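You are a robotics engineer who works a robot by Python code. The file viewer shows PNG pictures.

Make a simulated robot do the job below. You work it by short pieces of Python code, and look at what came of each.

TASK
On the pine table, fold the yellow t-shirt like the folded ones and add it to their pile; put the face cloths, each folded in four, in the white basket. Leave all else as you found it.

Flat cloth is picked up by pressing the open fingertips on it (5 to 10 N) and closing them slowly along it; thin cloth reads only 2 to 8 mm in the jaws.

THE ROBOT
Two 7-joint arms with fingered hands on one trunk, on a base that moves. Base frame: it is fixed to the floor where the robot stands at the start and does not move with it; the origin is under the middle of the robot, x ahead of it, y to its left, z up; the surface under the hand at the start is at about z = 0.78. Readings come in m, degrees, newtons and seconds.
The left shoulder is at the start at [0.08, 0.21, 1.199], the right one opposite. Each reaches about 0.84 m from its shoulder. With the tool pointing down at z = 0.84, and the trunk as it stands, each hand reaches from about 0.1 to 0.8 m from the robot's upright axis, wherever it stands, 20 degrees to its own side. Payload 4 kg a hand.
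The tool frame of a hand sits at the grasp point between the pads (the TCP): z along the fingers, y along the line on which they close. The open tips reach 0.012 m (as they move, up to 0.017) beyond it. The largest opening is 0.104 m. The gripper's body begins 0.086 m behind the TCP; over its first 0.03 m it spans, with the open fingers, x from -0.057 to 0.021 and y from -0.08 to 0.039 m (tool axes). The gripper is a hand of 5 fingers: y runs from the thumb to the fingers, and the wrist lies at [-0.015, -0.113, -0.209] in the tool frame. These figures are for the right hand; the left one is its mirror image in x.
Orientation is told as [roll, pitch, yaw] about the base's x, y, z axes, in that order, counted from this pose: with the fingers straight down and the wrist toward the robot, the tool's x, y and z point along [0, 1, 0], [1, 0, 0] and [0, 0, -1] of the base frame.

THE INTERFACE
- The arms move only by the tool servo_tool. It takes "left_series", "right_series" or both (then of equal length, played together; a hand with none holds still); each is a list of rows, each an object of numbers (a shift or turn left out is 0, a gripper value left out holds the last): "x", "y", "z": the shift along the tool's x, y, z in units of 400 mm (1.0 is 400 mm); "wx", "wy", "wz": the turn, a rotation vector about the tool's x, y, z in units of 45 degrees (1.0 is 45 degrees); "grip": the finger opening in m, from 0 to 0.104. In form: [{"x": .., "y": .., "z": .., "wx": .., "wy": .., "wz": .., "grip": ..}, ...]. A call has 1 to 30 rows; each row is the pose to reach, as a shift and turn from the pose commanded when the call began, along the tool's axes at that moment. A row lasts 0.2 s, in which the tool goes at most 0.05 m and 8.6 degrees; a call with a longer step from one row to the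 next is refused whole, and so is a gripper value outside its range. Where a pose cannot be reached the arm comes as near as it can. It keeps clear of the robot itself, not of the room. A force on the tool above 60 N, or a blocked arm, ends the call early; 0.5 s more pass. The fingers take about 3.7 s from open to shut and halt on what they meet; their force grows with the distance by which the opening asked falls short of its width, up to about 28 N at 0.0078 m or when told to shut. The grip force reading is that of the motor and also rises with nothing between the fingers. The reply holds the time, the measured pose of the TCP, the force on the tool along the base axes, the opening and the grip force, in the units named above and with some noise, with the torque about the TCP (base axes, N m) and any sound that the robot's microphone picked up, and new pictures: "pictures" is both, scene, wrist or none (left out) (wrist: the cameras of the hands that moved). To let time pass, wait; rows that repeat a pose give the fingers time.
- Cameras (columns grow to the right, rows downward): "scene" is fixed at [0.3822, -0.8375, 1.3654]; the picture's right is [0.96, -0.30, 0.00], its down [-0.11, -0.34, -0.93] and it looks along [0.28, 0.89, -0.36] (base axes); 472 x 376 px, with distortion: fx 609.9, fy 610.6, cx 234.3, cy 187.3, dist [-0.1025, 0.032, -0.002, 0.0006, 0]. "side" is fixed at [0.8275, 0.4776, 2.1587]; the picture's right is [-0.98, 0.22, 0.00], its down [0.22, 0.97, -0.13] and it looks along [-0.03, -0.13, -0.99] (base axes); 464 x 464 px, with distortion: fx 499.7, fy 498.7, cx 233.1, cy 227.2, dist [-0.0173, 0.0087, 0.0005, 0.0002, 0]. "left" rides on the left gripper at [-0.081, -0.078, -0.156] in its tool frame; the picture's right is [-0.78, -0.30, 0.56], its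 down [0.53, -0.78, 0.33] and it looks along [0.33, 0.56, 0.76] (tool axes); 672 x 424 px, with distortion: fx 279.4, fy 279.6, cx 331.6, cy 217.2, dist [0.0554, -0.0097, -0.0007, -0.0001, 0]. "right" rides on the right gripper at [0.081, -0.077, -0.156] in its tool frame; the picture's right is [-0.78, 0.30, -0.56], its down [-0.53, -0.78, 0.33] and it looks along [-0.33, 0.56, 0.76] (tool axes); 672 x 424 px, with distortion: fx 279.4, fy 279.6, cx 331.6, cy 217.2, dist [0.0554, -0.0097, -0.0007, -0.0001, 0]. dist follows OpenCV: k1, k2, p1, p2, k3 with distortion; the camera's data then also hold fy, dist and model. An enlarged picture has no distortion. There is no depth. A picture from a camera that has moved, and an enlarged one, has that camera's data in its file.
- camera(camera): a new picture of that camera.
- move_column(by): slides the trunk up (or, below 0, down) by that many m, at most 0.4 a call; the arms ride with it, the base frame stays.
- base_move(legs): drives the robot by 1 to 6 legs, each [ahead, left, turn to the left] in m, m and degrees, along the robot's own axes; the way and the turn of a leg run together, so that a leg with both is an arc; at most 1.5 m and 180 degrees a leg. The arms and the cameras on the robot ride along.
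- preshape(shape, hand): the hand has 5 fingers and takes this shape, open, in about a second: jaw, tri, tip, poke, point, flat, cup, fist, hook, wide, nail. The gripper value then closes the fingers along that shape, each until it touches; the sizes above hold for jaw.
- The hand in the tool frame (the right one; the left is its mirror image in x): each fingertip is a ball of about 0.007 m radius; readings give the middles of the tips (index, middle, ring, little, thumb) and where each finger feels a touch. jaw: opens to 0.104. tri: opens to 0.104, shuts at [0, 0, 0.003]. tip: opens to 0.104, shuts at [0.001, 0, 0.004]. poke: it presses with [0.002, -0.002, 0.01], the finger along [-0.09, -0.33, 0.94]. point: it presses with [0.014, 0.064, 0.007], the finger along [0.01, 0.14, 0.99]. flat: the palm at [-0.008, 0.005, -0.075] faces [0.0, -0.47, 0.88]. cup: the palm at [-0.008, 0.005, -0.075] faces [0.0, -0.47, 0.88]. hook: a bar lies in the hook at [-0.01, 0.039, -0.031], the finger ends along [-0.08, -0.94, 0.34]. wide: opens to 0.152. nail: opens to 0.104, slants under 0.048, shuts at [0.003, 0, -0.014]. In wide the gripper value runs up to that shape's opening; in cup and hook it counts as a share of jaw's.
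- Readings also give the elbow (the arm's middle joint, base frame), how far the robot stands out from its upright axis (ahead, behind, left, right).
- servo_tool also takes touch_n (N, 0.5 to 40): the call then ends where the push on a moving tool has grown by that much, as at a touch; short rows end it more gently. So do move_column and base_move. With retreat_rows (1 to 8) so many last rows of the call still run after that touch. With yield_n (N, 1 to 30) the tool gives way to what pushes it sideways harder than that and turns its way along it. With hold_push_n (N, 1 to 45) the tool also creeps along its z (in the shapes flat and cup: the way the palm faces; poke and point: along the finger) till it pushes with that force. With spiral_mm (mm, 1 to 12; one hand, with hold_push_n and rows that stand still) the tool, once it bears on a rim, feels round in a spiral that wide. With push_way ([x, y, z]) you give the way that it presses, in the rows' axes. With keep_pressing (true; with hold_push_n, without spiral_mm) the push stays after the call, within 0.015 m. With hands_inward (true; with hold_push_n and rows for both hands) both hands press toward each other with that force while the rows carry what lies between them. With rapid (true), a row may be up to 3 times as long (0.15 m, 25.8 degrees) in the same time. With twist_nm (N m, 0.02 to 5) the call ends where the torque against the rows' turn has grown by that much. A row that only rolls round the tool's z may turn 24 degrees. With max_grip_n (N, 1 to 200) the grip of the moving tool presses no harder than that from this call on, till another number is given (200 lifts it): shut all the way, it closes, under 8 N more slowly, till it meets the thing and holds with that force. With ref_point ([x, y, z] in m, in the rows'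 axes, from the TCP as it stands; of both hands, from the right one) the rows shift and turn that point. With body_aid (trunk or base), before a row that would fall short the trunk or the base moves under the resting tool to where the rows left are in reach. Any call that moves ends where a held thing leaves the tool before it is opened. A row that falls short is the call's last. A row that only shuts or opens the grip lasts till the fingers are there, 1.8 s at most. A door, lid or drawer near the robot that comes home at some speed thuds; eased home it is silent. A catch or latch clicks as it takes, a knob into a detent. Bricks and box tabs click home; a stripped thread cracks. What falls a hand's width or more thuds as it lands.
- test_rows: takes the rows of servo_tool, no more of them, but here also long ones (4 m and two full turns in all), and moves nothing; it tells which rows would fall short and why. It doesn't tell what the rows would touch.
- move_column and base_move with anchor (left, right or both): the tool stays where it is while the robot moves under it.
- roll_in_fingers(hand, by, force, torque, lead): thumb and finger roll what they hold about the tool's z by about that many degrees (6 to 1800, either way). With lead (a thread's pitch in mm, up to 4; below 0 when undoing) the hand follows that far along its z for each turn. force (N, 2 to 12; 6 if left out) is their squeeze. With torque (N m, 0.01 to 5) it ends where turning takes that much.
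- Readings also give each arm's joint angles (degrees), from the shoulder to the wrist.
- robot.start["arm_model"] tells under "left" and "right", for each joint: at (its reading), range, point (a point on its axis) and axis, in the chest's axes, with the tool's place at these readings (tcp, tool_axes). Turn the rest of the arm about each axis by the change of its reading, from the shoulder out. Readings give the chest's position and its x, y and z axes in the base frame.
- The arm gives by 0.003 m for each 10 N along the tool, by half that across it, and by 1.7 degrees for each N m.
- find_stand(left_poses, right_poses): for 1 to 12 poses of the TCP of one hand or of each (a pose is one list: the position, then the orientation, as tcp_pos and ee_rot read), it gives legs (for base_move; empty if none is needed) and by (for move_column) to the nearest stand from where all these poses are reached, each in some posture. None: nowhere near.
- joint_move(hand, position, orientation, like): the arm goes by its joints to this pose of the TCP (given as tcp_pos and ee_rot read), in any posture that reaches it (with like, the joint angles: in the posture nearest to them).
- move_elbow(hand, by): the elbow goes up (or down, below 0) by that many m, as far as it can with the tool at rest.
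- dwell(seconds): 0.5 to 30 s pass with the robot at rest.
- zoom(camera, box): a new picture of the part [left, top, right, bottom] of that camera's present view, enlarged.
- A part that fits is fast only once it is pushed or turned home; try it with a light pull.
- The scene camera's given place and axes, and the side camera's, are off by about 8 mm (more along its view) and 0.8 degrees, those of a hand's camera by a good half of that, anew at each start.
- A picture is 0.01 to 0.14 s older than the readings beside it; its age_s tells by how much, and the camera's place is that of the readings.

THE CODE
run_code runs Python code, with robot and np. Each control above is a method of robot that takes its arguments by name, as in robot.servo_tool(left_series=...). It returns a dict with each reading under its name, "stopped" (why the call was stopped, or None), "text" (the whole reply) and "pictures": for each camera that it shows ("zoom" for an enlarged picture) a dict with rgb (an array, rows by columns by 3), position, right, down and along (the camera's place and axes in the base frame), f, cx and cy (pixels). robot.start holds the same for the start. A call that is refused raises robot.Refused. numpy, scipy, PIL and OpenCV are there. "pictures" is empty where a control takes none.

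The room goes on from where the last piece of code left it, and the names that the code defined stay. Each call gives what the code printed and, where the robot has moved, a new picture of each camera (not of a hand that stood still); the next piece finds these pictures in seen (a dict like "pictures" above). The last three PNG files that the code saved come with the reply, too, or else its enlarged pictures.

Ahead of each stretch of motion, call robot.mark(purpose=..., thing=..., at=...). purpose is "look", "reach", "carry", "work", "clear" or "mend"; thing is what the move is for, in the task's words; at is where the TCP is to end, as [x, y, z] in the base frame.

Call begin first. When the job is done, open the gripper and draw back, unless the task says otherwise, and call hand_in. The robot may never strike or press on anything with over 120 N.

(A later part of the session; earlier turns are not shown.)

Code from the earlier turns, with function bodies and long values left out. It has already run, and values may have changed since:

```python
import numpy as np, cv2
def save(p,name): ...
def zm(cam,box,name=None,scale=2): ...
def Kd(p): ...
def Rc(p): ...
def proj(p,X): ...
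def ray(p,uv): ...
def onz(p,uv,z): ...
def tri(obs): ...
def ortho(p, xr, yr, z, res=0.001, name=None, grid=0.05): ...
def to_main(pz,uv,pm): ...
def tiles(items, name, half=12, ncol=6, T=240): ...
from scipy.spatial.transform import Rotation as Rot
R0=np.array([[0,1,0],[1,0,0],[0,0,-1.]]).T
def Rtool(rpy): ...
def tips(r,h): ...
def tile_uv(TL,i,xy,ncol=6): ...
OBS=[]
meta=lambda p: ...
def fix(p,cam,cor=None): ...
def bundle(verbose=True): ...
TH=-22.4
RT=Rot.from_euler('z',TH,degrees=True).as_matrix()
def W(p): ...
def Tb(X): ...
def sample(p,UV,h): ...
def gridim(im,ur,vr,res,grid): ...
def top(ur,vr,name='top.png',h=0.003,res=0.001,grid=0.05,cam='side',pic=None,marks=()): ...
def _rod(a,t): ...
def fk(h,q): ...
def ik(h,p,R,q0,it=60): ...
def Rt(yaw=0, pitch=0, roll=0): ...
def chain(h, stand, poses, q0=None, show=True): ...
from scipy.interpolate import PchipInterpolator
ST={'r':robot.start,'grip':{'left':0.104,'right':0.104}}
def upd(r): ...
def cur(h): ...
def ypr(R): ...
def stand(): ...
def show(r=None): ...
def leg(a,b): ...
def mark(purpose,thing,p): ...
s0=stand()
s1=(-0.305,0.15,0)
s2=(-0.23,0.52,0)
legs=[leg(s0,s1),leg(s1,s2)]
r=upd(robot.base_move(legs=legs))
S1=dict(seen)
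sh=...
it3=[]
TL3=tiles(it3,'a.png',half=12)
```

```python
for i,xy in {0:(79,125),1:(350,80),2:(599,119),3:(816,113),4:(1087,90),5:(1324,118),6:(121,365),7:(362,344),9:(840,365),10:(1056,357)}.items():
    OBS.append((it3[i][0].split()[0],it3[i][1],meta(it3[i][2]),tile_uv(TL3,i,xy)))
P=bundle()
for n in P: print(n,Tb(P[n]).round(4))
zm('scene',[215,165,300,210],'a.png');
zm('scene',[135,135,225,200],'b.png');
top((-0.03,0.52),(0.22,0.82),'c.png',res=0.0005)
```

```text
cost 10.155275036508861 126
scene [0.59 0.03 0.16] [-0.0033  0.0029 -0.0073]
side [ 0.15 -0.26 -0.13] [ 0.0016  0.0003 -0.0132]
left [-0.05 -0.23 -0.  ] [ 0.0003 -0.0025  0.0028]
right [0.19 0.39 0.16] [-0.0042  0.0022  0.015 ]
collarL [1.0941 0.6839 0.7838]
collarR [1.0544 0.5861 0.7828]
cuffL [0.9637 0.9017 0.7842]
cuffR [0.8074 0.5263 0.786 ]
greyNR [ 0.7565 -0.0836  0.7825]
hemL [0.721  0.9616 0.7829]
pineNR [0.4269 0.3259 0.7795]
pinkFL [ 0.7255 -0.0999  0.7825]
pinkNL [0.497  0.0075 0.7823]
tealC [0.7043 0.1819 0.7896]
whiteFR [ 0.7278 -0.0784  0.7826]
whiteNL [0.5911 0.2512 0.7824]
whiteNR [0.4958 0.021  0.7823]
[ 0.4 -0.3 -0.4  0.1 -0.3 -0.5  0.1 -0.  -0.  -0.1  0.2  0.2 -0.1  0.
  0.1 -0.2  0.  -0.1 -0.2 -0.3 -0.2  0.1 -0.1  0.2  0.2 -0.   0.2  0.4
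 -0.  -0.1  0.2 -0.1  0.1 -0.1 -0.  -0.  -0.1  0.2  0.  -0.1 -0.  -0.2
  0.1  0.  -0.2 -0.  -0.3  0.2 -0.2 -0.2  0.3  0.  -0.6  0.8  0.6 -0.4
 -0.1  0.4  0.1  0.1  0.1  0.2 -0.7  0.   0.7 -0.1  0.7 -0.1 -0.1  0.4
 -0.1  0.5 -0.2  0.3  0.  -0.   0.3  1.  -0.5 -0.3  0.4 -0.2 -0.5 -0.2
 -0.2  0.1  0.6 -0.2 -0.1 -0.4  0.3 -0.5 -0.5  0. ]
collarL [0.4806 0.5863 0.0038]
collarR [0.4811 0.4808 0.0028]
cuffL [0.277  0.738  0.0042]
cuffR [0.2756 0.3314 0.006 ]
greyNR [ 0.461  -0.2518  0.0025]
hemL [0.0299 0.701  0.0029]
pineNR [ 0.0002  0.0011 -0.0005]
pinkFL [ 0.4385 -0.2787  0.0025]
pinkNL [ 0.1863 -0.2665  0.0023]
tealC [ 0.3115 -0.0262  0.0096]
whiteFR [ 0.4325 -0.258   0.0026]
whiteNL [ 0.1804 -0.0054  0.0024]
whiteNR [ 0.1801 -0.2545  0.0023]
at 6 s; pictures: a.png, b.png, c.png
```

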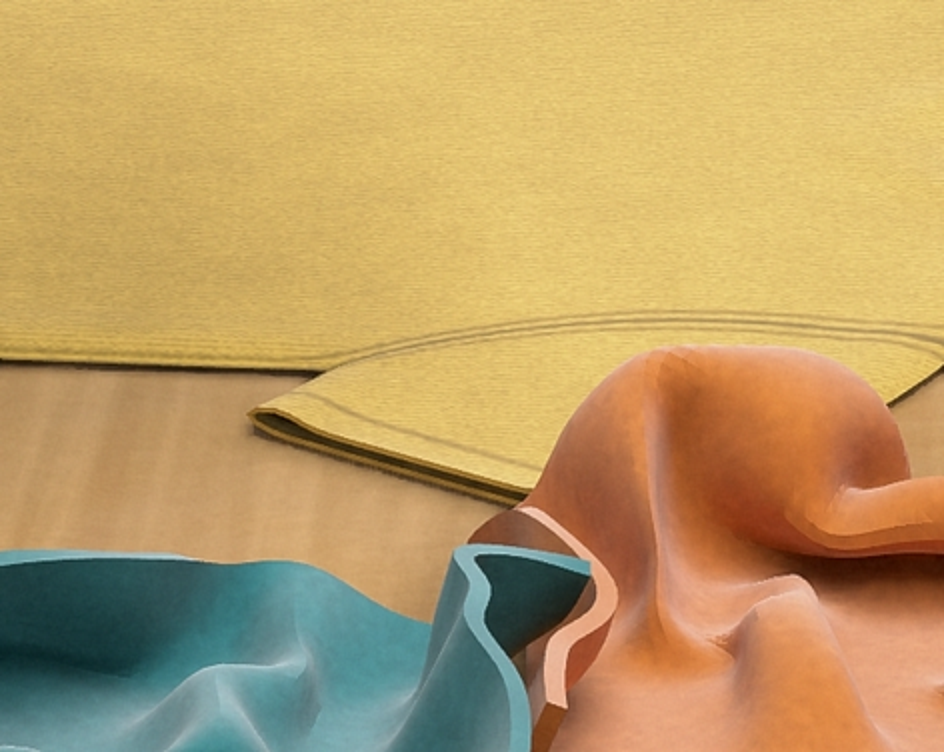

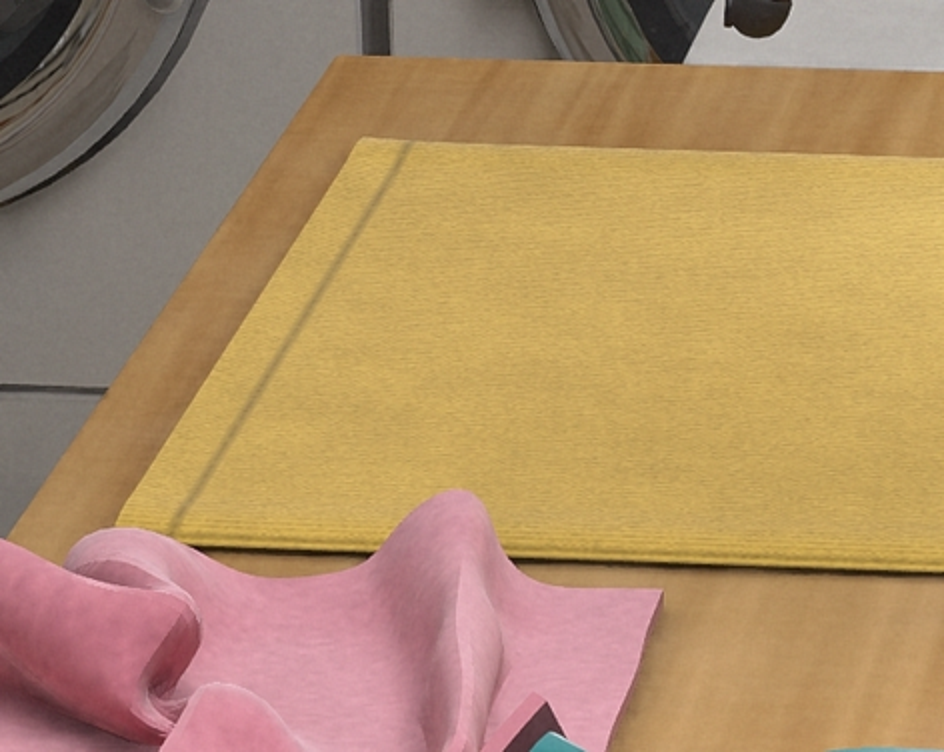

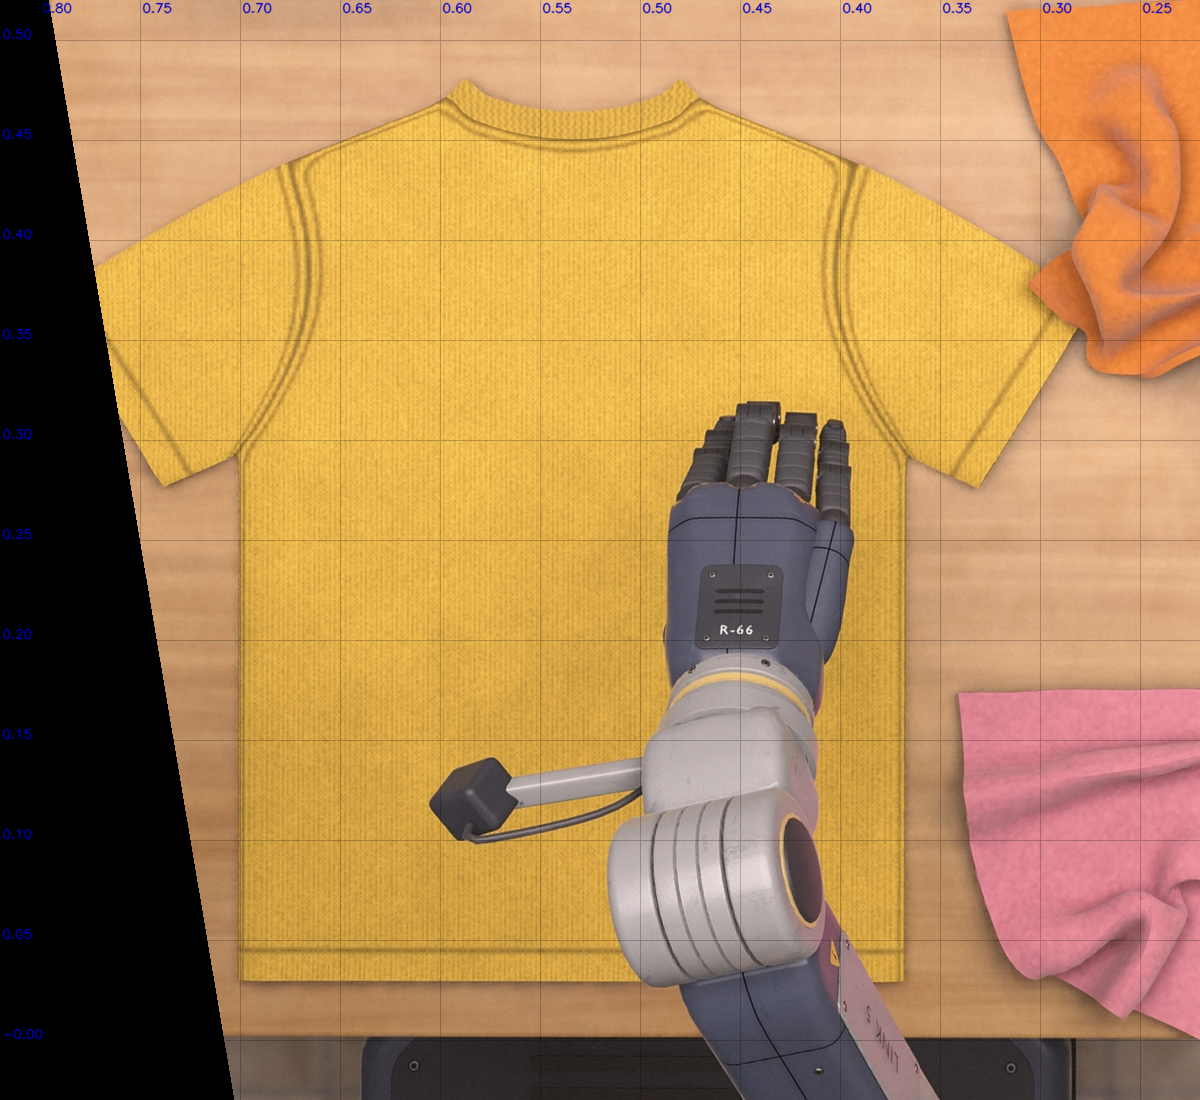

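```python
CMD={}
def pose_now(h):
    p,R=cur(h); a=ypr(R)
    if h in CMD: a[0]+=360*round((CMD[h][3]-a[0])/360)
    return np.r_[p,a,ST['grip'][h]]
def full(w,prev):
    w=list(w)+[None]*(7-len(w)); return np.array([prev[i] if w[i] is None else w[i] for i in range(7)],float)
def plan(left=None,right=None,vmax=0.04,amax=7.5,gmax=0.0056,ease=True,n=None,start=None):
    # waypoints: (u,v,h,yaw,pitch,roll,grip), None keeps the last; both hands share the waypoint timing
    Wp={}
    for h,ws in(('left',left),('right',right)):
        if ws is None: continue
        a=[pose_now(h) if start is None else np.array(start[h],float)]
        for w in ws: a.append(full(w,a[-1]))
        Wp[h]=np.array(a)
    def cost(A):
        Rs=Rot.from_matrix(np.array([Rt(*x[3:6]) for x in A]))
        return np.max([np.linalg.norm(np.diff(A[:,:3],axis=0),axis=1)/vmax,np.degrees((Rs[1:]*Rs[:-1].inv()).magnitude())/amax,np.abs(np.diff(A[:,3]))/amax*0.9,np.abs(np.diff(A[:,6]))/gmax],0)
    t=np.r_[0,np.cumsum(np.maximum(np.max([cost(A) for A in Wp.values()],0),0.3))]
    F={h:PchipInterpolator(t,A) for h,A in Wp.items()}
    tt=np.linspace(0,t[-1],400); c=np.r_[0,np.cumsum(np.max([cost(f(tt)) for f in F.values()],0)+1e-6)]
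    if n is None: n=int(np.ceil(c[-1]))+(2 if ease else 0)
    w=np.ones(n)
    if ease and n>=4: w[0]=0.5;w[-1]=0.35;w[-2]=0.7
    s=np.interp(np.cumsum(w)/w.sum()*c[-1],c,tt)
    return {h:f(s) for h,f in F.items()}
def rows_of(h,A,ref=None):
    p,R=cur(h) if ref is None else (ref[:3],Rt(*ref[3:6])); out=[];prev=np.zeros(3)
    for x in A:
        d=R.T@(x[:3]-p)/0.4; w=Rot.from_matrix(R.T@Rt(*x[3:6])).as_rotvec()
        nw=np.linalg.norm(w)
        if nw>1e-6 and np.linalg.norm(w*(1-2*np.pi/nw)-prev)<np.linalg.norm(w-prev): w=w*(1-2*np.pi/nw)
        prev=w; w=np.degrees(w)/45
        out.append(dict(x=float(d[0]),y=float(d[1]),z=float(d[2]),wx=float(w[0]),wy=float(w[1]),wz=float(w[2]),grip=float(np.clip(x[6],0,0.104))))
    return out
def test(PL):
    n=len(next(iter(PL.values()))); idx=np.unique(np.linspace(0,n-1,min(n,30)).round().astype(int))
    r=robot.test_rows(**{h+'_series':rows_of(h,A[idx]) for h,A in PL.items()}); print('rows',n,'|',r['text'])
    return r
def play(PL,quiet=False,**kw):
    n=len(next(iter(PL.values()))); k=int(np.ceil(n/30)); b=np.linspace(0,n,k+1).round().astype(int)
    for i in range(k):
        r=upd(robot.servo_tool(**{h+'_series':rows_of(h,A[b[i]:b[i+1]]) for h,A in PL.items()},**kw))
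        for h,A in PL.items(): CMD[h]=A[b[i+1]-1].copy(); ST['grip'][h]=float(CMD[h][6])
        if r['stopped']: break
    if not quiet or r['stopped']: show(r)
    return r
G=0.036
PL=plan(right=[(0.30,0.37,0.10,30,0,0,0.075),(0.326,0.332,0.06,55,0,0,0.05),(0.328,0.331,0.030,59,0,0,G)],
        left=[(0.12,0.62,0.16,-42,0,0,0.075),(0.052,0.43,0.075,-80,0,0,0.05),(0.047,0.395,0.030,-88,0,0,G)])
test(PL)
```

```text
rows 16 | every row is in reach
left fingertips at the last pose, as now bent (base frame): [[0.593, 0.619, 0.807], [0.609, 0.612, 0.806], [0.624, 0.605, 0.81], [0.639, 0.603, 0.829], [0.639, 0.727, 0.808]]
right fingertips at the last pose, as now bent (base frame): [[0.897, 0.544, 0.808], [0.908, 0.531, 0.807], [0.918, 0.518, 0.811], [0.926, 0.505, 0.83], [0.807, 0.47, 0.808]]
at 6 s; pictures: scene, side
```

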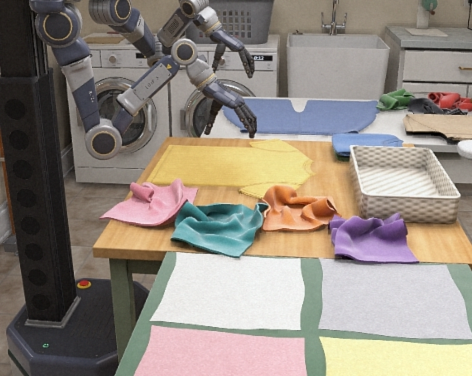

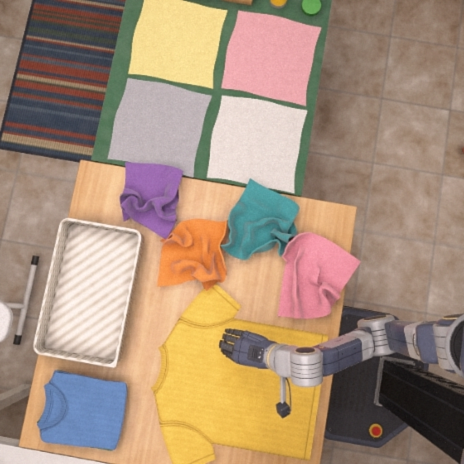

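```python
mark('reach','yellow t-shirt',(0.328,0.331,0.018))
r=play(PL)
for h in('left','right'): print(r[h+'_fingertips']); print(Tb(tips(r,h)).round(4))
zm('scene',[110,110,310,220],'a.png');
```

```text
stopped: None | t 10.5
left uvh [0.0464 0.3936 0.0309] ypr [-88.1  -0.1   0. ] F [2.3 1.  0.8] gap 0.0355 gf 0.0 q [13.5, 40.7, -91.4, 99.9, 43.6, -59.7, -4.5] elb [0.04 0.8  0.19]
right uvh [0.3271 0.3299 0.031 ] ypr [58.7 -0.   0.2] F [ 3.2 -1.   0.4] gap 0.0339 gf 0.0 q [10.2, 33.7, 3.1, 68.6, 33.2, -89.4, -68.4] elb [-0.    0.29  0.16]
  > left joints allow a turn about the tool's z of: [110.0, -100.0]
  > right joints allow a turn about the tool's z of: [110.0, -80.0]
stand [-0.232  0.528 -0.6    1.199]
[[-0.006, 0.0248, 0.0039], [0.0111, 0.025, 0.0047], [0.0265, 0.0257, -0.0001], [0.0433, 0.0279, -0.0118], [-0.0006, -0.0256, 0.0026]]
[[0.0412 0.3686 0.027 ]
 [0.0583 0.369  0.0262]
 [0.0738 0.3688 0.031 ]
 [0.0906 0.3671 0.0427]
 [0.045  0.4192 0.0283]]
[[0.0061, 0.0247, 0.0055], [-0.0111, 0.0259, 0.004], [-0.0263, 0.0265, 0.0003], [-0.0428, 0.0281, -0.0117], [-0.0001, -0.0259, 0.0032]]
[[0.3347 0.3542 0.0255]
 [0.35   0.3463 0.027 ]
 [0.3633 0.3389 0.0306]
 [0.3783 0.3317 0.0426]
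 [0.3137 0.3077 0.0278]]
at 11 s; pictures: scene, right, left, side, a.png
```

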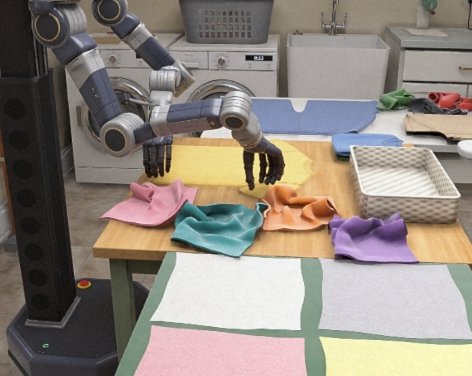

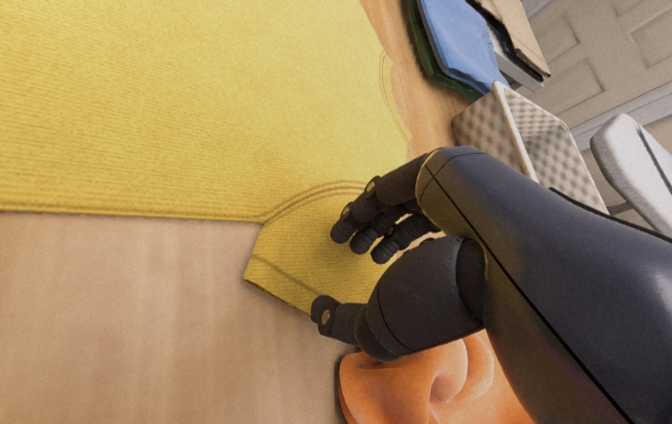

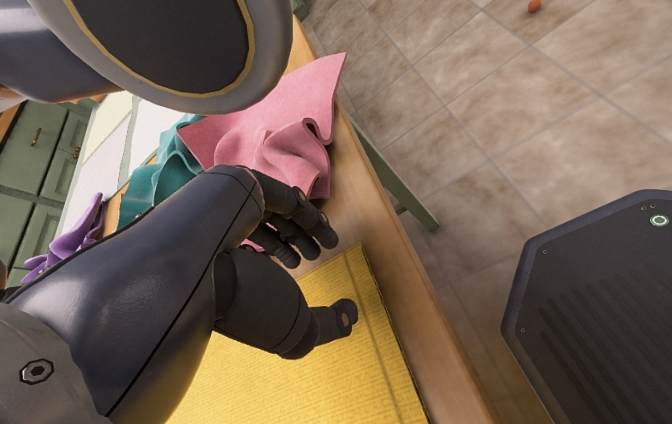

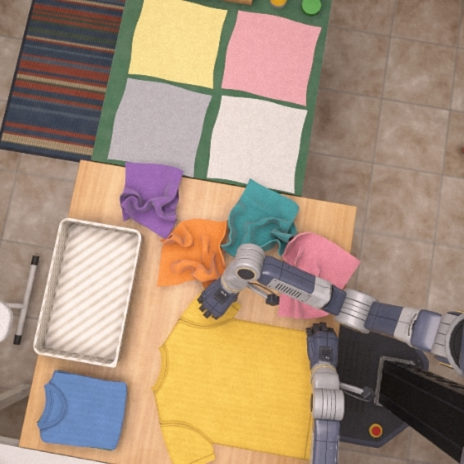

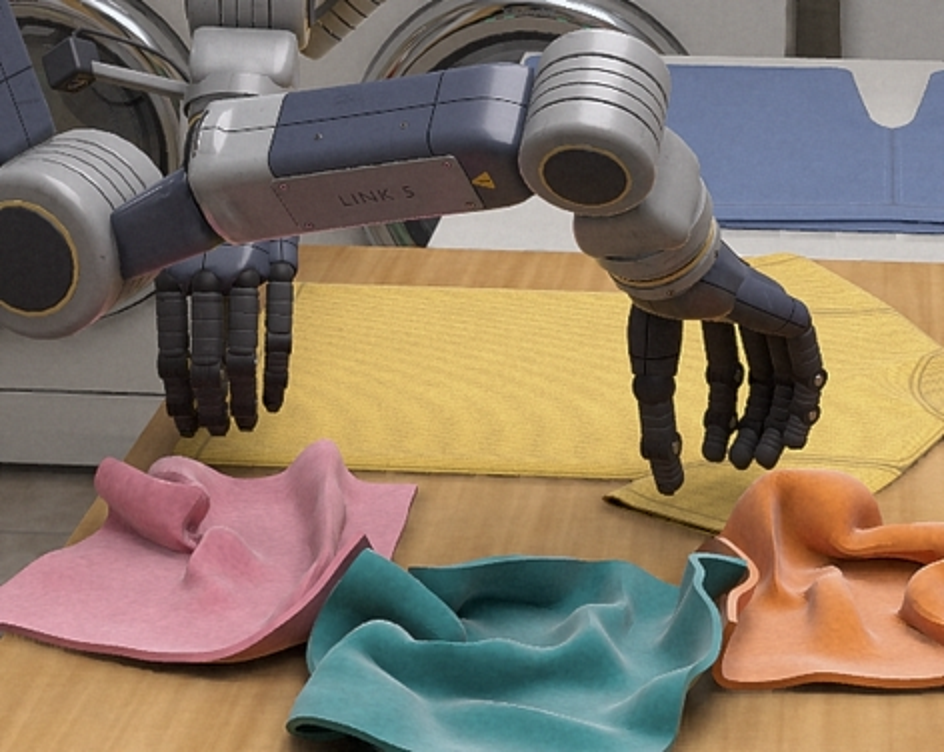

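```python
def still(hs,n,ref=None):
    return {h:np.array([pose_now(h)]*n) for h in hs}
def pinch(sides,force=7,nstill=4,step=0.004,extra=3):
    # sides: hand -> +1 fingers stay put, -1 thumb stays put, 0 both move
    PL={}; g0=max(ST['grip'][h] for h in sides); n=int(np.ceil(g0/step))
    for h,s in sides.items():
        p=pose_now(h); y=Rt(*p[3:6])[:,1].copy(); y[2]=0; y/=np.linalg.norm(y); A=[p.copy() for _ in range(nstill)]; g=p[6]
        for i in range(1,n+1):
            q=p.copy(); q[6]=g*(1-i/n); q[:3]+=s*y*min(g-q[6],g-0.004)/2; A.append(q)
        A+=[A[-1].copy() for _ in range(extra)]; PL[h]=np.array(A)
    return play(PL,hold_push_n=force)
mark('work','yellow t-shirt',(0.336,0.346,0.014))
r=play(plan(right=[(0.3295,0.3335,0.018)],left=[(0.047,0.398,0.018)],vmax=0.008,ease=False),quiet=True)
r=pinch({'right':1,'left':-1})
for h in('left','right'): print(r[h+'_fingertips'])
zm('right',[250,170,450,350],'a.png',1);zm('left',[240,190,440,370],'b.png',1);zm('scene',[110,130,310,220],'c.png');
```

```text
stopped: stopped in row 16 (right hand): the held thing left the tool; the commanded pose is now the measured one | t 14.8
left uvh [0.0458 0.4127 0.0135] ypr [-88.1   0.4   0. ] F [3.  1.6 3.3] gap 0.0045 gf 28.0 q [21.1, 38.3, -96.8, 100.6, 43.2, -57.1, -8.5] elb [0.02 0.83 0.18]
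right uvh [0.3402 0.3471 0.0134] ypr [58.8  0.3  0. ] F [ 1.6 -1.4  9.4] gap 0.0 gf 0.0 q [8.3, 34.6, 2.6, 63.7, 33.3, -84.5, -68.8] elb [0.   0.3  0.16]
  > left_mean force: [0.42, 0.03, 8.46]
  > right_mean force: [1.65, -2.75, 8.22]
  > left joints allow a turn about the tool's z of: [120.0, -110.0]
  > right joints allow a turn about the tool's z of: [130.0, -60.0]
  > stopped in row 16 (right hand): the held thing left the tool; the commanded pose is now the measured one
stand [-0.232  0.528 -0.6    1.199]
[[-0.0042, 0.0126, 0.0037], [0.0101, 0.0065, 0.0016], [0.0274, 0.0064, 0.0005], [0.0429, 0.0062, -0.0127], [-0.0048, 0.0017, -0.0006]]
[[0.0066, 0.0083, 0.0056], [-0.0112, 0.0061, 0.0042], [-0.0268, -0.0003, 0.0003], [-0.0428, 0.0018, -0.012], [-0.0005, 0.0016, 0.0012]]
at 15 s; pictures: scene, right, left, side, a.png, b.png, c.png
```

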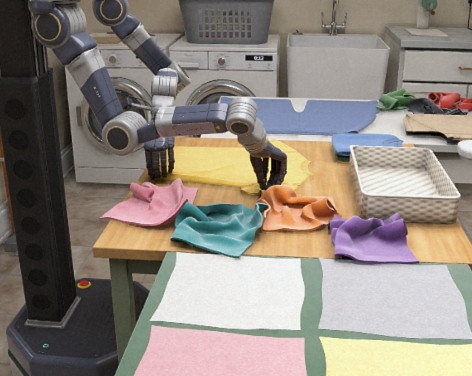

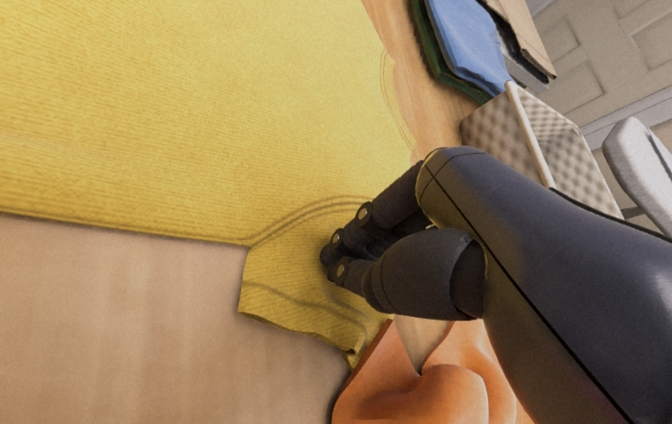

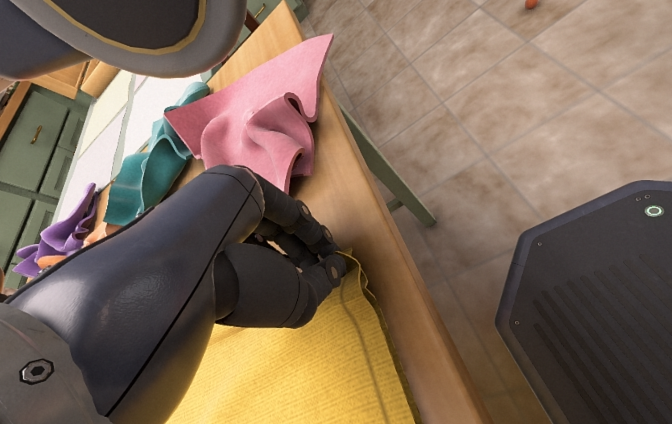

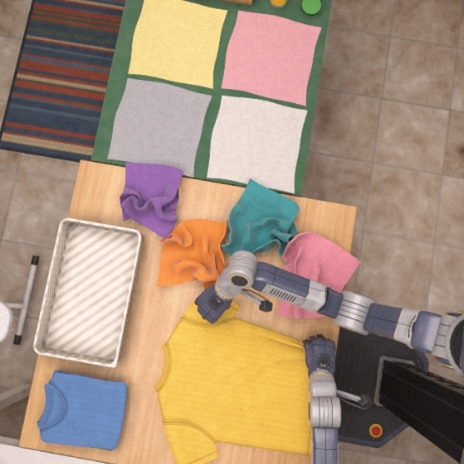

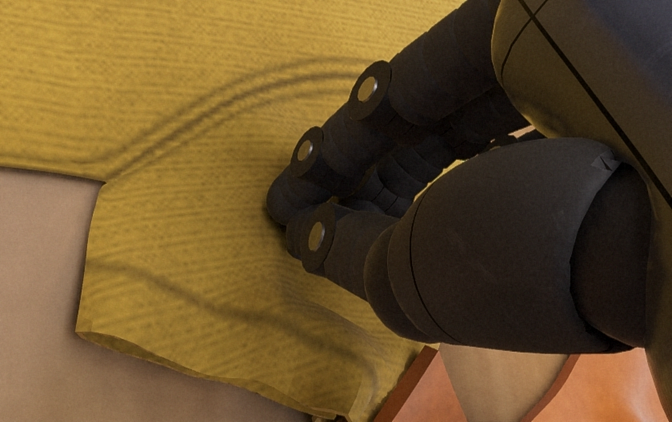

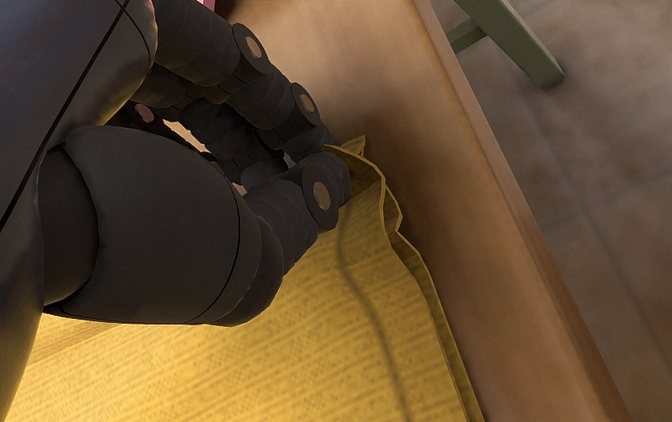

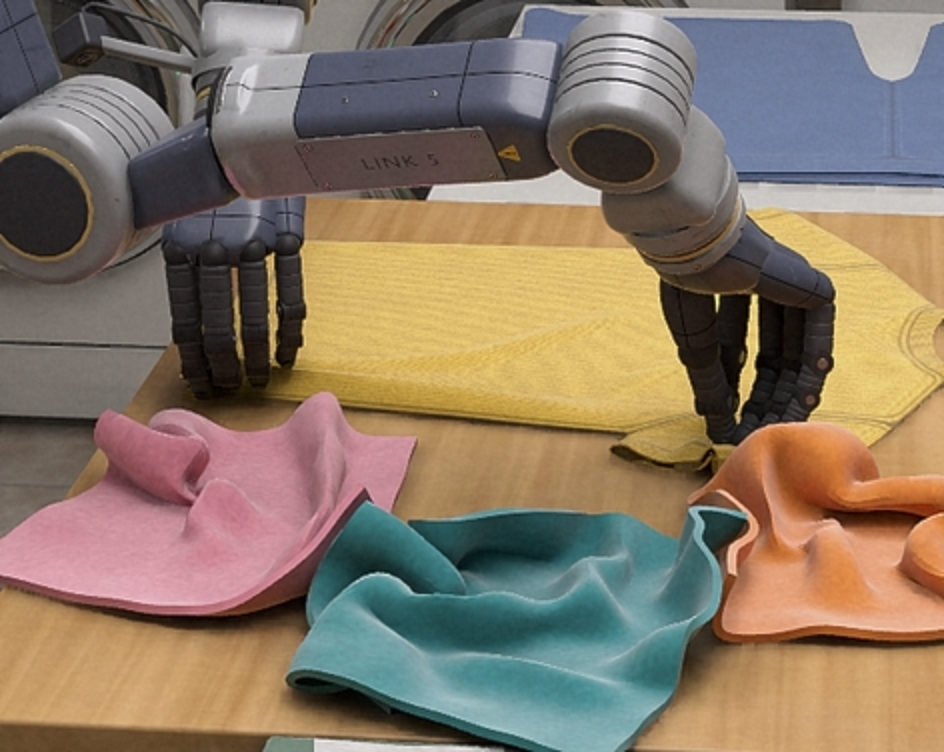

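```python
top((-0.03,0.52),(0.22,0.82),'a.png',res=0.0006)
top((0.2,0.45),(0.22,0.47),'b.png',res=0.0003,cam='right',grid=0.025,marks=Tb(tips(r,'right')))
top((-0.03,0.17),(0.33,0.55),'c.png',res=0.0003,cam='left',grid=0.025,marks=Tb(tips(r,'left')))
print(r['text'])
```

```text
t: 14.8
left_tcp_pos: [0.6259, 0.689, 0.7935]
left_ee_rot: [0.0, -0.4, -110.5]
left_wrist_force: [3.4, 0.3, 3.3]
left_mean force: [0.42, 0.03, 8.46]
left_wrist_torque: [-0.25, 0.27, 0.15]
left_finger_gap: 0.0045
left_grasp_force: 28.0
left_shape: jaw
left_fingertips: [[-0.0042, 0.0126, 0.0037], [0.0101, 0.0065, 0.0016], [0.0274, 0.0064, 0.0005], [0.0429, 0.0062, -0.0127], [-0.0048, 0.0017, -0.0006]]
left_joint angles: [21.1, 38.3, -96.8, 100.6, 43.2, -57.1, -8.5]
left_elbow: [0.76, 1.08, 0.965]
right_tcp_pos: [0.8731, 0.5162, 0.7934]
right_ee_rot: [0.0, -0.3, 36.4]
right_wrist_force: [0.9, -1.9, 9.4]
right_mean force: [1.65, -2.75, 8.22]
right_wrist_torque: [0.02, 0.5, 0.24]
right_finger_gap: 0.0
right_grasp_force: 0.0
right_shape: jaw
right_fingertips: [[0.0066, 0.0083, 0.0056], [-0.0112, 0.0061, 0.0042], [-0.0268, -0.0003, 0.0003], [-0.0428, 0.0018, -0.012], [-0.0005, 0.0016, 0.0012]]
right_joint angles: [8.3, 34.6, 2.6, 63.7, 33.3, -84.5, -68.8]
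right_elbow: [0.542, 0.599, 0.94]
left joints allow a turn about the tool's z of: [120.0, -110.0]
right joints allow a turn about the tool's z of: [130.0, -60.0]
trunk travel left (down, up): [-0.574, 0.266]
robot x, y, heading: [0.4127, 0.902, -23.0]
stands out: [0.64, 0.27, 0.36, 0.34]
chest position: [0.4187, 0.9003, 1.1987]
chest axes: [[0.9232, -0.3844, -0.002], [0.3844, 0.9232, 0.0003], [0.0018, -0.001, 1.0]]
stopped in row 16 (right hand): the held thing left the tool; the commanded pose is now the measured one
at 15 s; pictures: a.png, b.png, c.png
```

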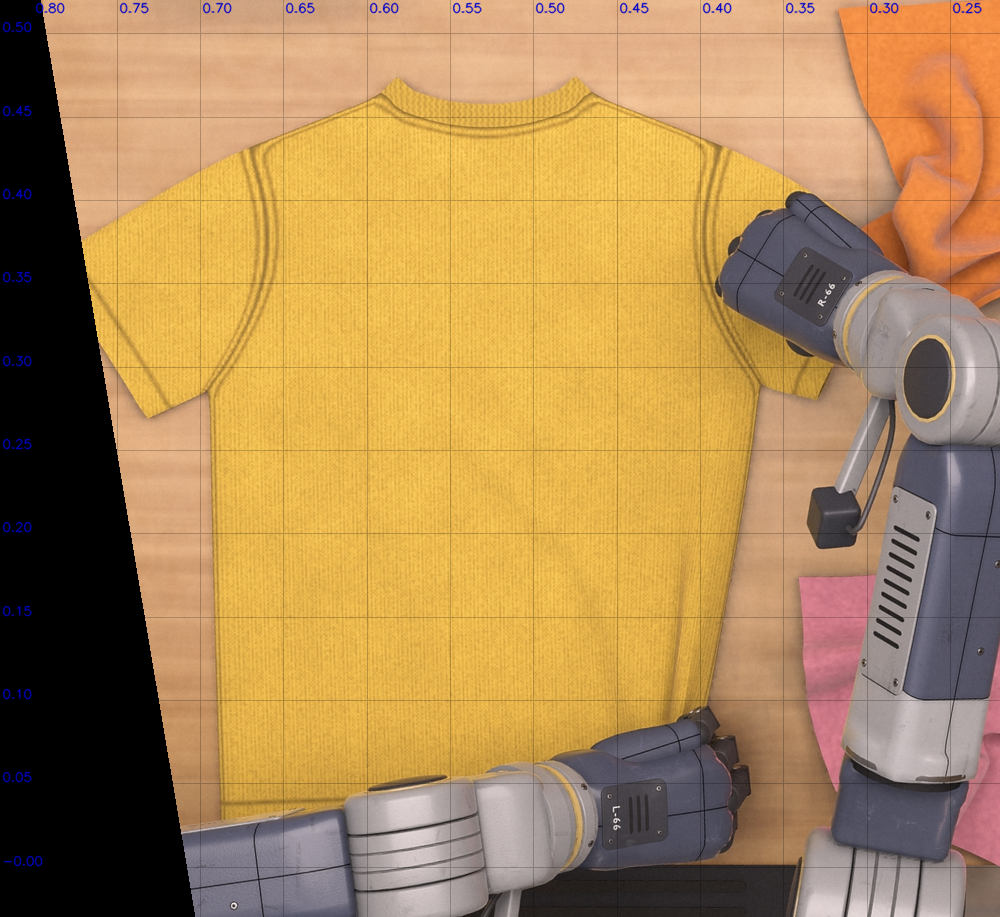

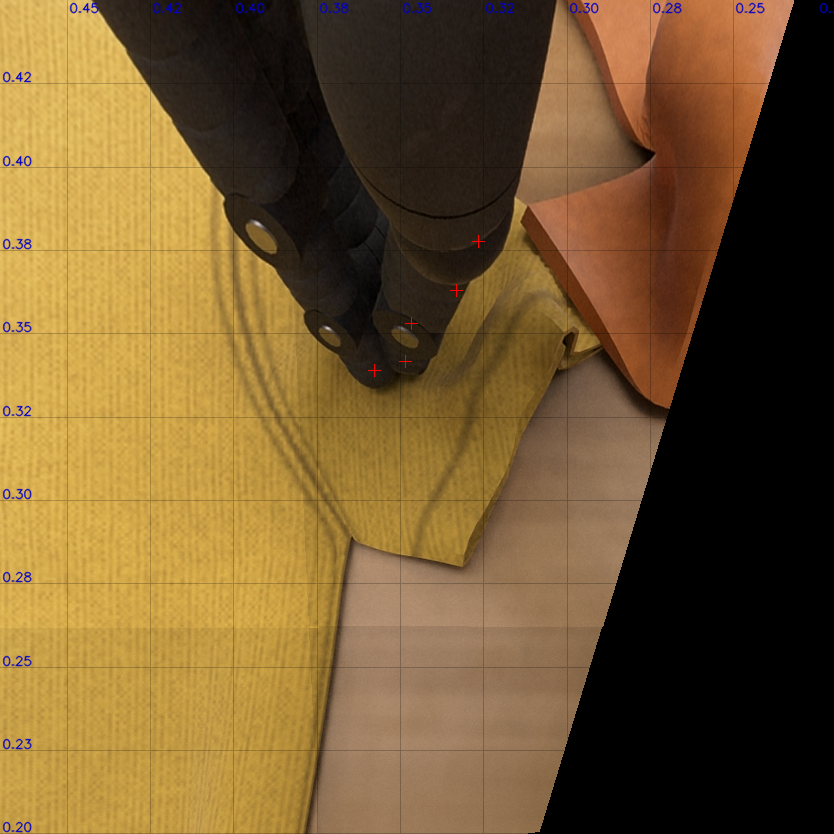

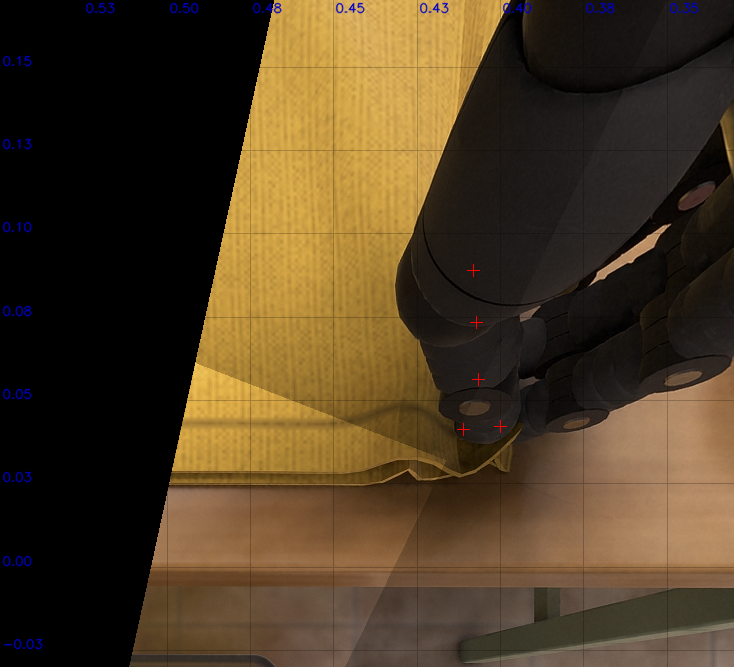

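```python
def pinch(sides,force=7,nstill=4,step=0.004,extra=3,dp=None,dz=0.0):
    PL={}; g0=max(ST['grip'][h] for h in sides); n=int(np.ceil(g0/step))
    for h,s in sides.items():
        p=pose_now(h); y=Rt(*p[3:6])[:,1].copy(); y[2]=0; y/=np.linalg.norm(y); A=[p.copy() for _ in range(nstill)]; g=p[6]
        for i in range(1,n+1):
            q=p.copy(); q[6]=g*(1-i/n); q[:3]+=s*y*min(g-q[6],g-0.004)/2
            q[4]+=(dp or {}).get(h,0)*(i/n)**1.5; q[2]-=dz*i/n; A.append(q)
        A+=[A[-1].copy() for _ in range(extra)]; PL[h]=np.array(A)
    return play(PL,hold_push_n=force)
mark('mend','yellow t-shirt',(0.338,0.357,0.014))
r=play(plan(right=[(0.340,0.347,0.026,60,1,0,0.004),(0.332,0.344,0.028,62,4,0,0.036),(0.3305,0.3425,0.018,62,4,0,0.04)],vmax=0.012),quiet=True)
print(r['right_fingertips'],r['right_finger_gap'])
r=pinch({'right':1},dp={'right':8},dz=0.0015,force=8)
print(r['right_fingertips'])
zm('right',[250,170,450,350],'a.png',1);zm('scene',[220,150,300,210],'c.png');
```

```text
[[0.0064, 0.0267, 0.0031], [-0.0109, 0.0276, 0.004], [-0.027, 0.027, 0.0], [-0.0427, 0.0288, -0.0112], [0.0006, -0.0269, 0.0024]] 0.0394
stopped: None | t 21.7
left uvh [0.0445 0.4129 0.0141] ypr [-88.2   0.5  -0.1] F [0.  0.8 3.3] gap 0.0008 gf 28.4 q [21.2, 38.4, -96.8, 100.7, 43.4, -57.1, -8.6] elb [0.02 0.83 0.18]
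right uvh [0.338  0.3589 0.0105] ypr [62.  12.1 -0.1] F [0.4 2.1 9.1] gap 0.0038 gf 27.8 q [9.7, 31.9, 6.5, 61.8, 44.7, -82.9, -79.3] elb [-0.01  0.3   0.15]
  > left_mean force: [0.3, 0.72, 3.32]
  > right_mean force: [1.26, 1.56, 8.36]
  > right joints allow a turn about the tool's z of: [150.0, -70.0]
stand [-0.232  0.528 -0.6    1.199]
[[0.0084, 0.0101, 0.0033], [-0.0109, 0.0084, 0.003], [-0.0268, 0.0044, 0.0009], [-0.0425, 0.0057, -0.012], [0.0014, -0.0004, -0.0015]]
at 22 s; pictures: scene, right, side, a.png, c.png
```

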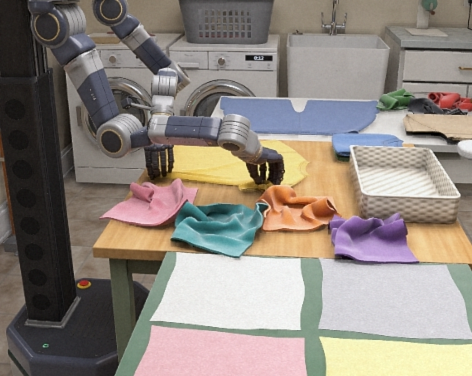

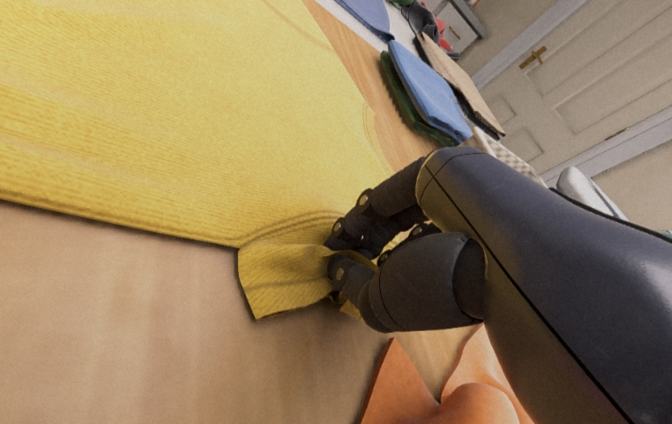

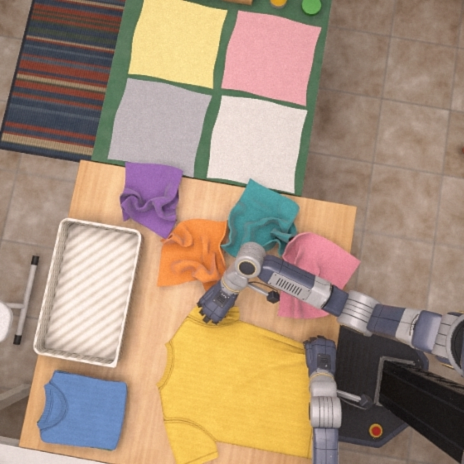

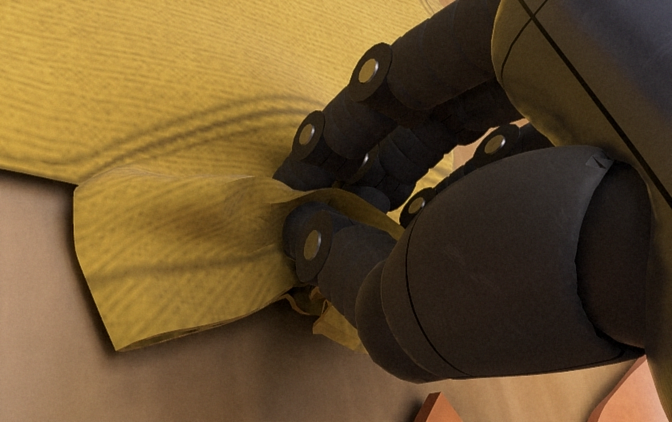

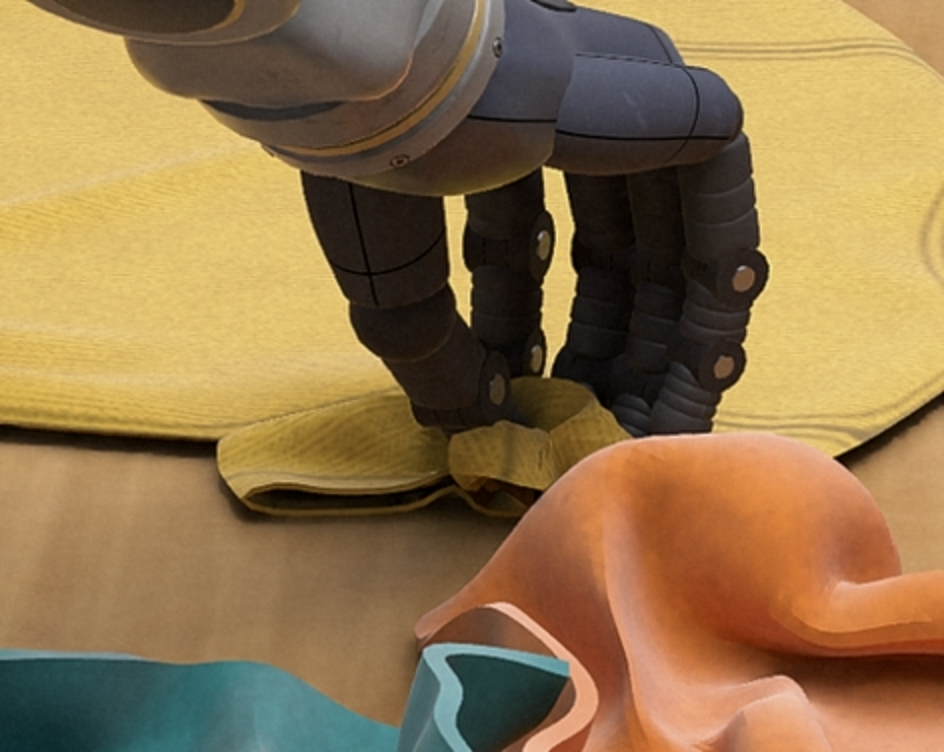

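```python
print(r['left_fingertips'])
zm('left',[280,220,400,320],'a.png',1)
top((-0.03,0.52),(0.22,0.82),'b.png',res=0.0006)
zm('scene',[125,150,205,210],'c.png');
```

```text
[[-0.0052, 0.0136, 0.0046], [0.0101, 0.0006, 0.001], [0.0269, 0.0026, 0.0014], [0.0427, 0.0037, -0.0115], [-0.0048, 0.0017, -0.0006]]
at 22 s; pictures: a.png, b.png, c.png
```

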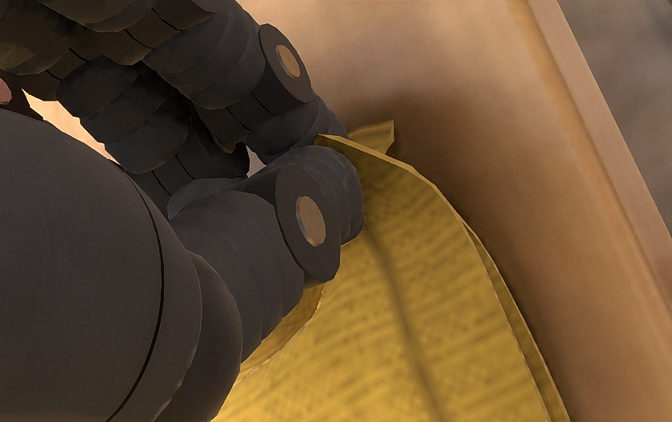

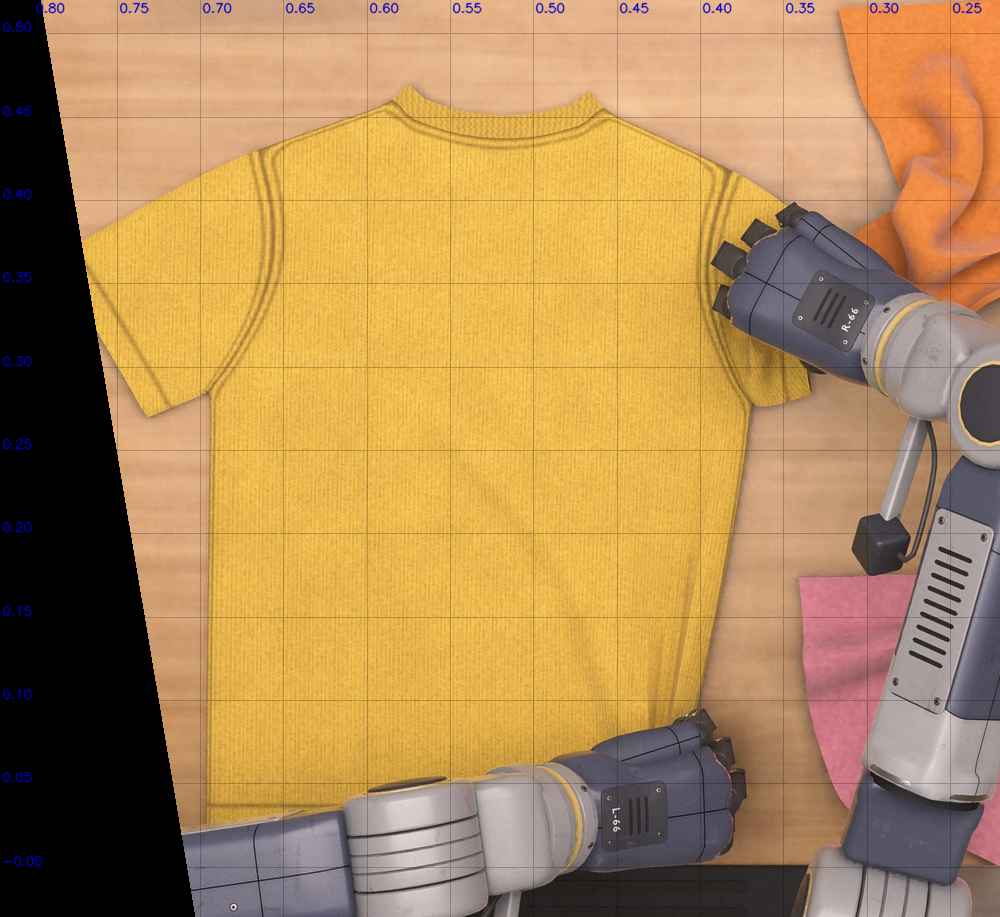

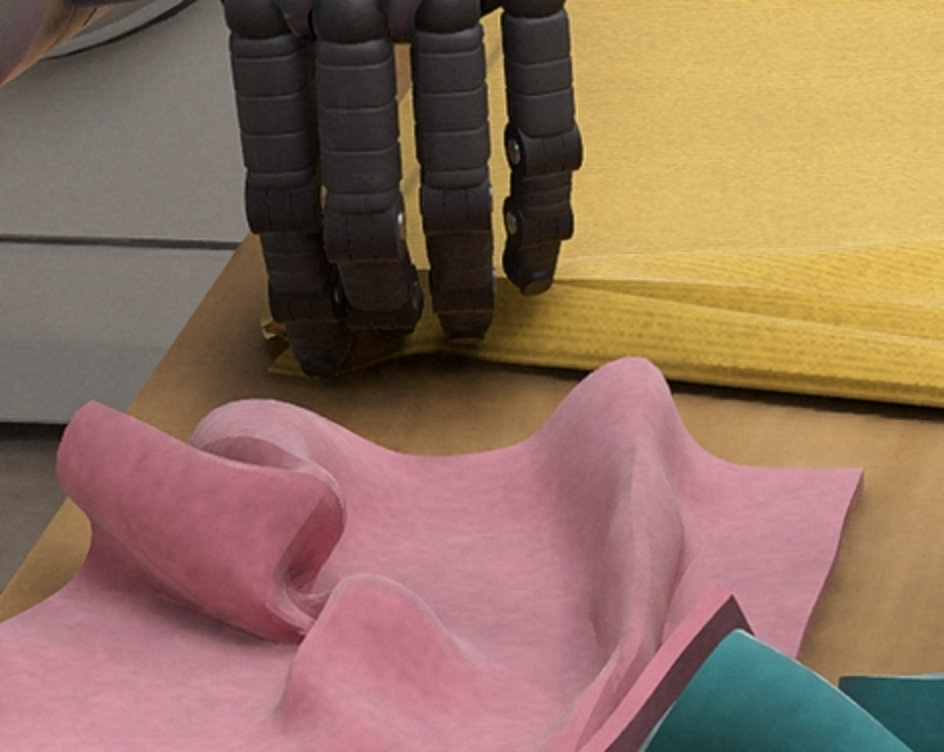

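```python
def arc(p0,p1,H,n=6):
    p0=np.array(p0,float);p1=np.array(p1,float); out=[]
    for i in range(1,n+1):
        a=np.pi*i/n; s=(1-np.cos(a))/2; s=0.75*s+0.25*i/n
        q=p0+(p1-p0)*s; q[3:6]=p0[3:6]+(p1[3:6]-p0[3:6])*i/n; q[2]=p0[2]+(p1[2]-p0[2])*i/n+H*np.sin(a); out.append(tuple(q))
    return out
pl=pose_now('left');pr=pose_now('right')
PL=plan(left=arc(pl,(0.045,0.487,0.026,-90,20,0,0),0.030),right=arc(pr,(0.338,0.505,0.028,103,-14,0,0),0.058),vmax=0.016,amax=5)
test(PL)
mark('work','yellow t-shirt',(0.338,0.505,0.028))
r=play(PL)
top((-0.03,0.52),(0.22,0.82),'b.png',res=0.0006)
zm('scene',[125,115,325,215],'c.png');
```

```text
rows 15 | every row is in reach
left fingertips at the last pose, as now bent (base frame): [[0.644, 0.747, 0.804], [0.663, 0.754, 0.805], [0.678, 0.745, 0.805], [0.694, 0.742, 0.818], [0.649, 0.758, 0.806]]
right fingertips at the last pose, as now bent (base frame): [[0.925, 0.673, 0.796], [0.944, 0.668, 0.797], [0.959, 0.662, 0.8], [0.974, 0.665, 0.812], [0.931, 0.663, 0.803]]
stopped: None | t 25.7
left uvh [0.0455 0.4872 0.0248] ypr [-90.1  19.9  -0.2] F [ 1.  -0.2  1.5] gap 0.0006 gf 27.9 q [60.4, 46.2, -123.5, 107.6, 77.6, -32.3, -49.1] elb [-0.05  0.94  0.22]
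right uvh [0.338  0.505  0.0224] ypr [ 1.028e+02 -1.420e+01 -1.000e-01] F [2.2 0.1 1.7] gap 0.0006 gf 27.8 q [-10.1, 54.0, -13.2, 38.4, 33.4, -89.2, -84.6] elb [0.08 0.35 0.23]
  > left joints allow a turn about the tool's z of: [260.0, -40.0]
  > right joints allow a turn about the tool's z of: [180.0, -20.0]
stand [-0.232  0.528 -0.6    1.199]
at 26 s; pictures: scene, right, left, side, b.png, c.png
```

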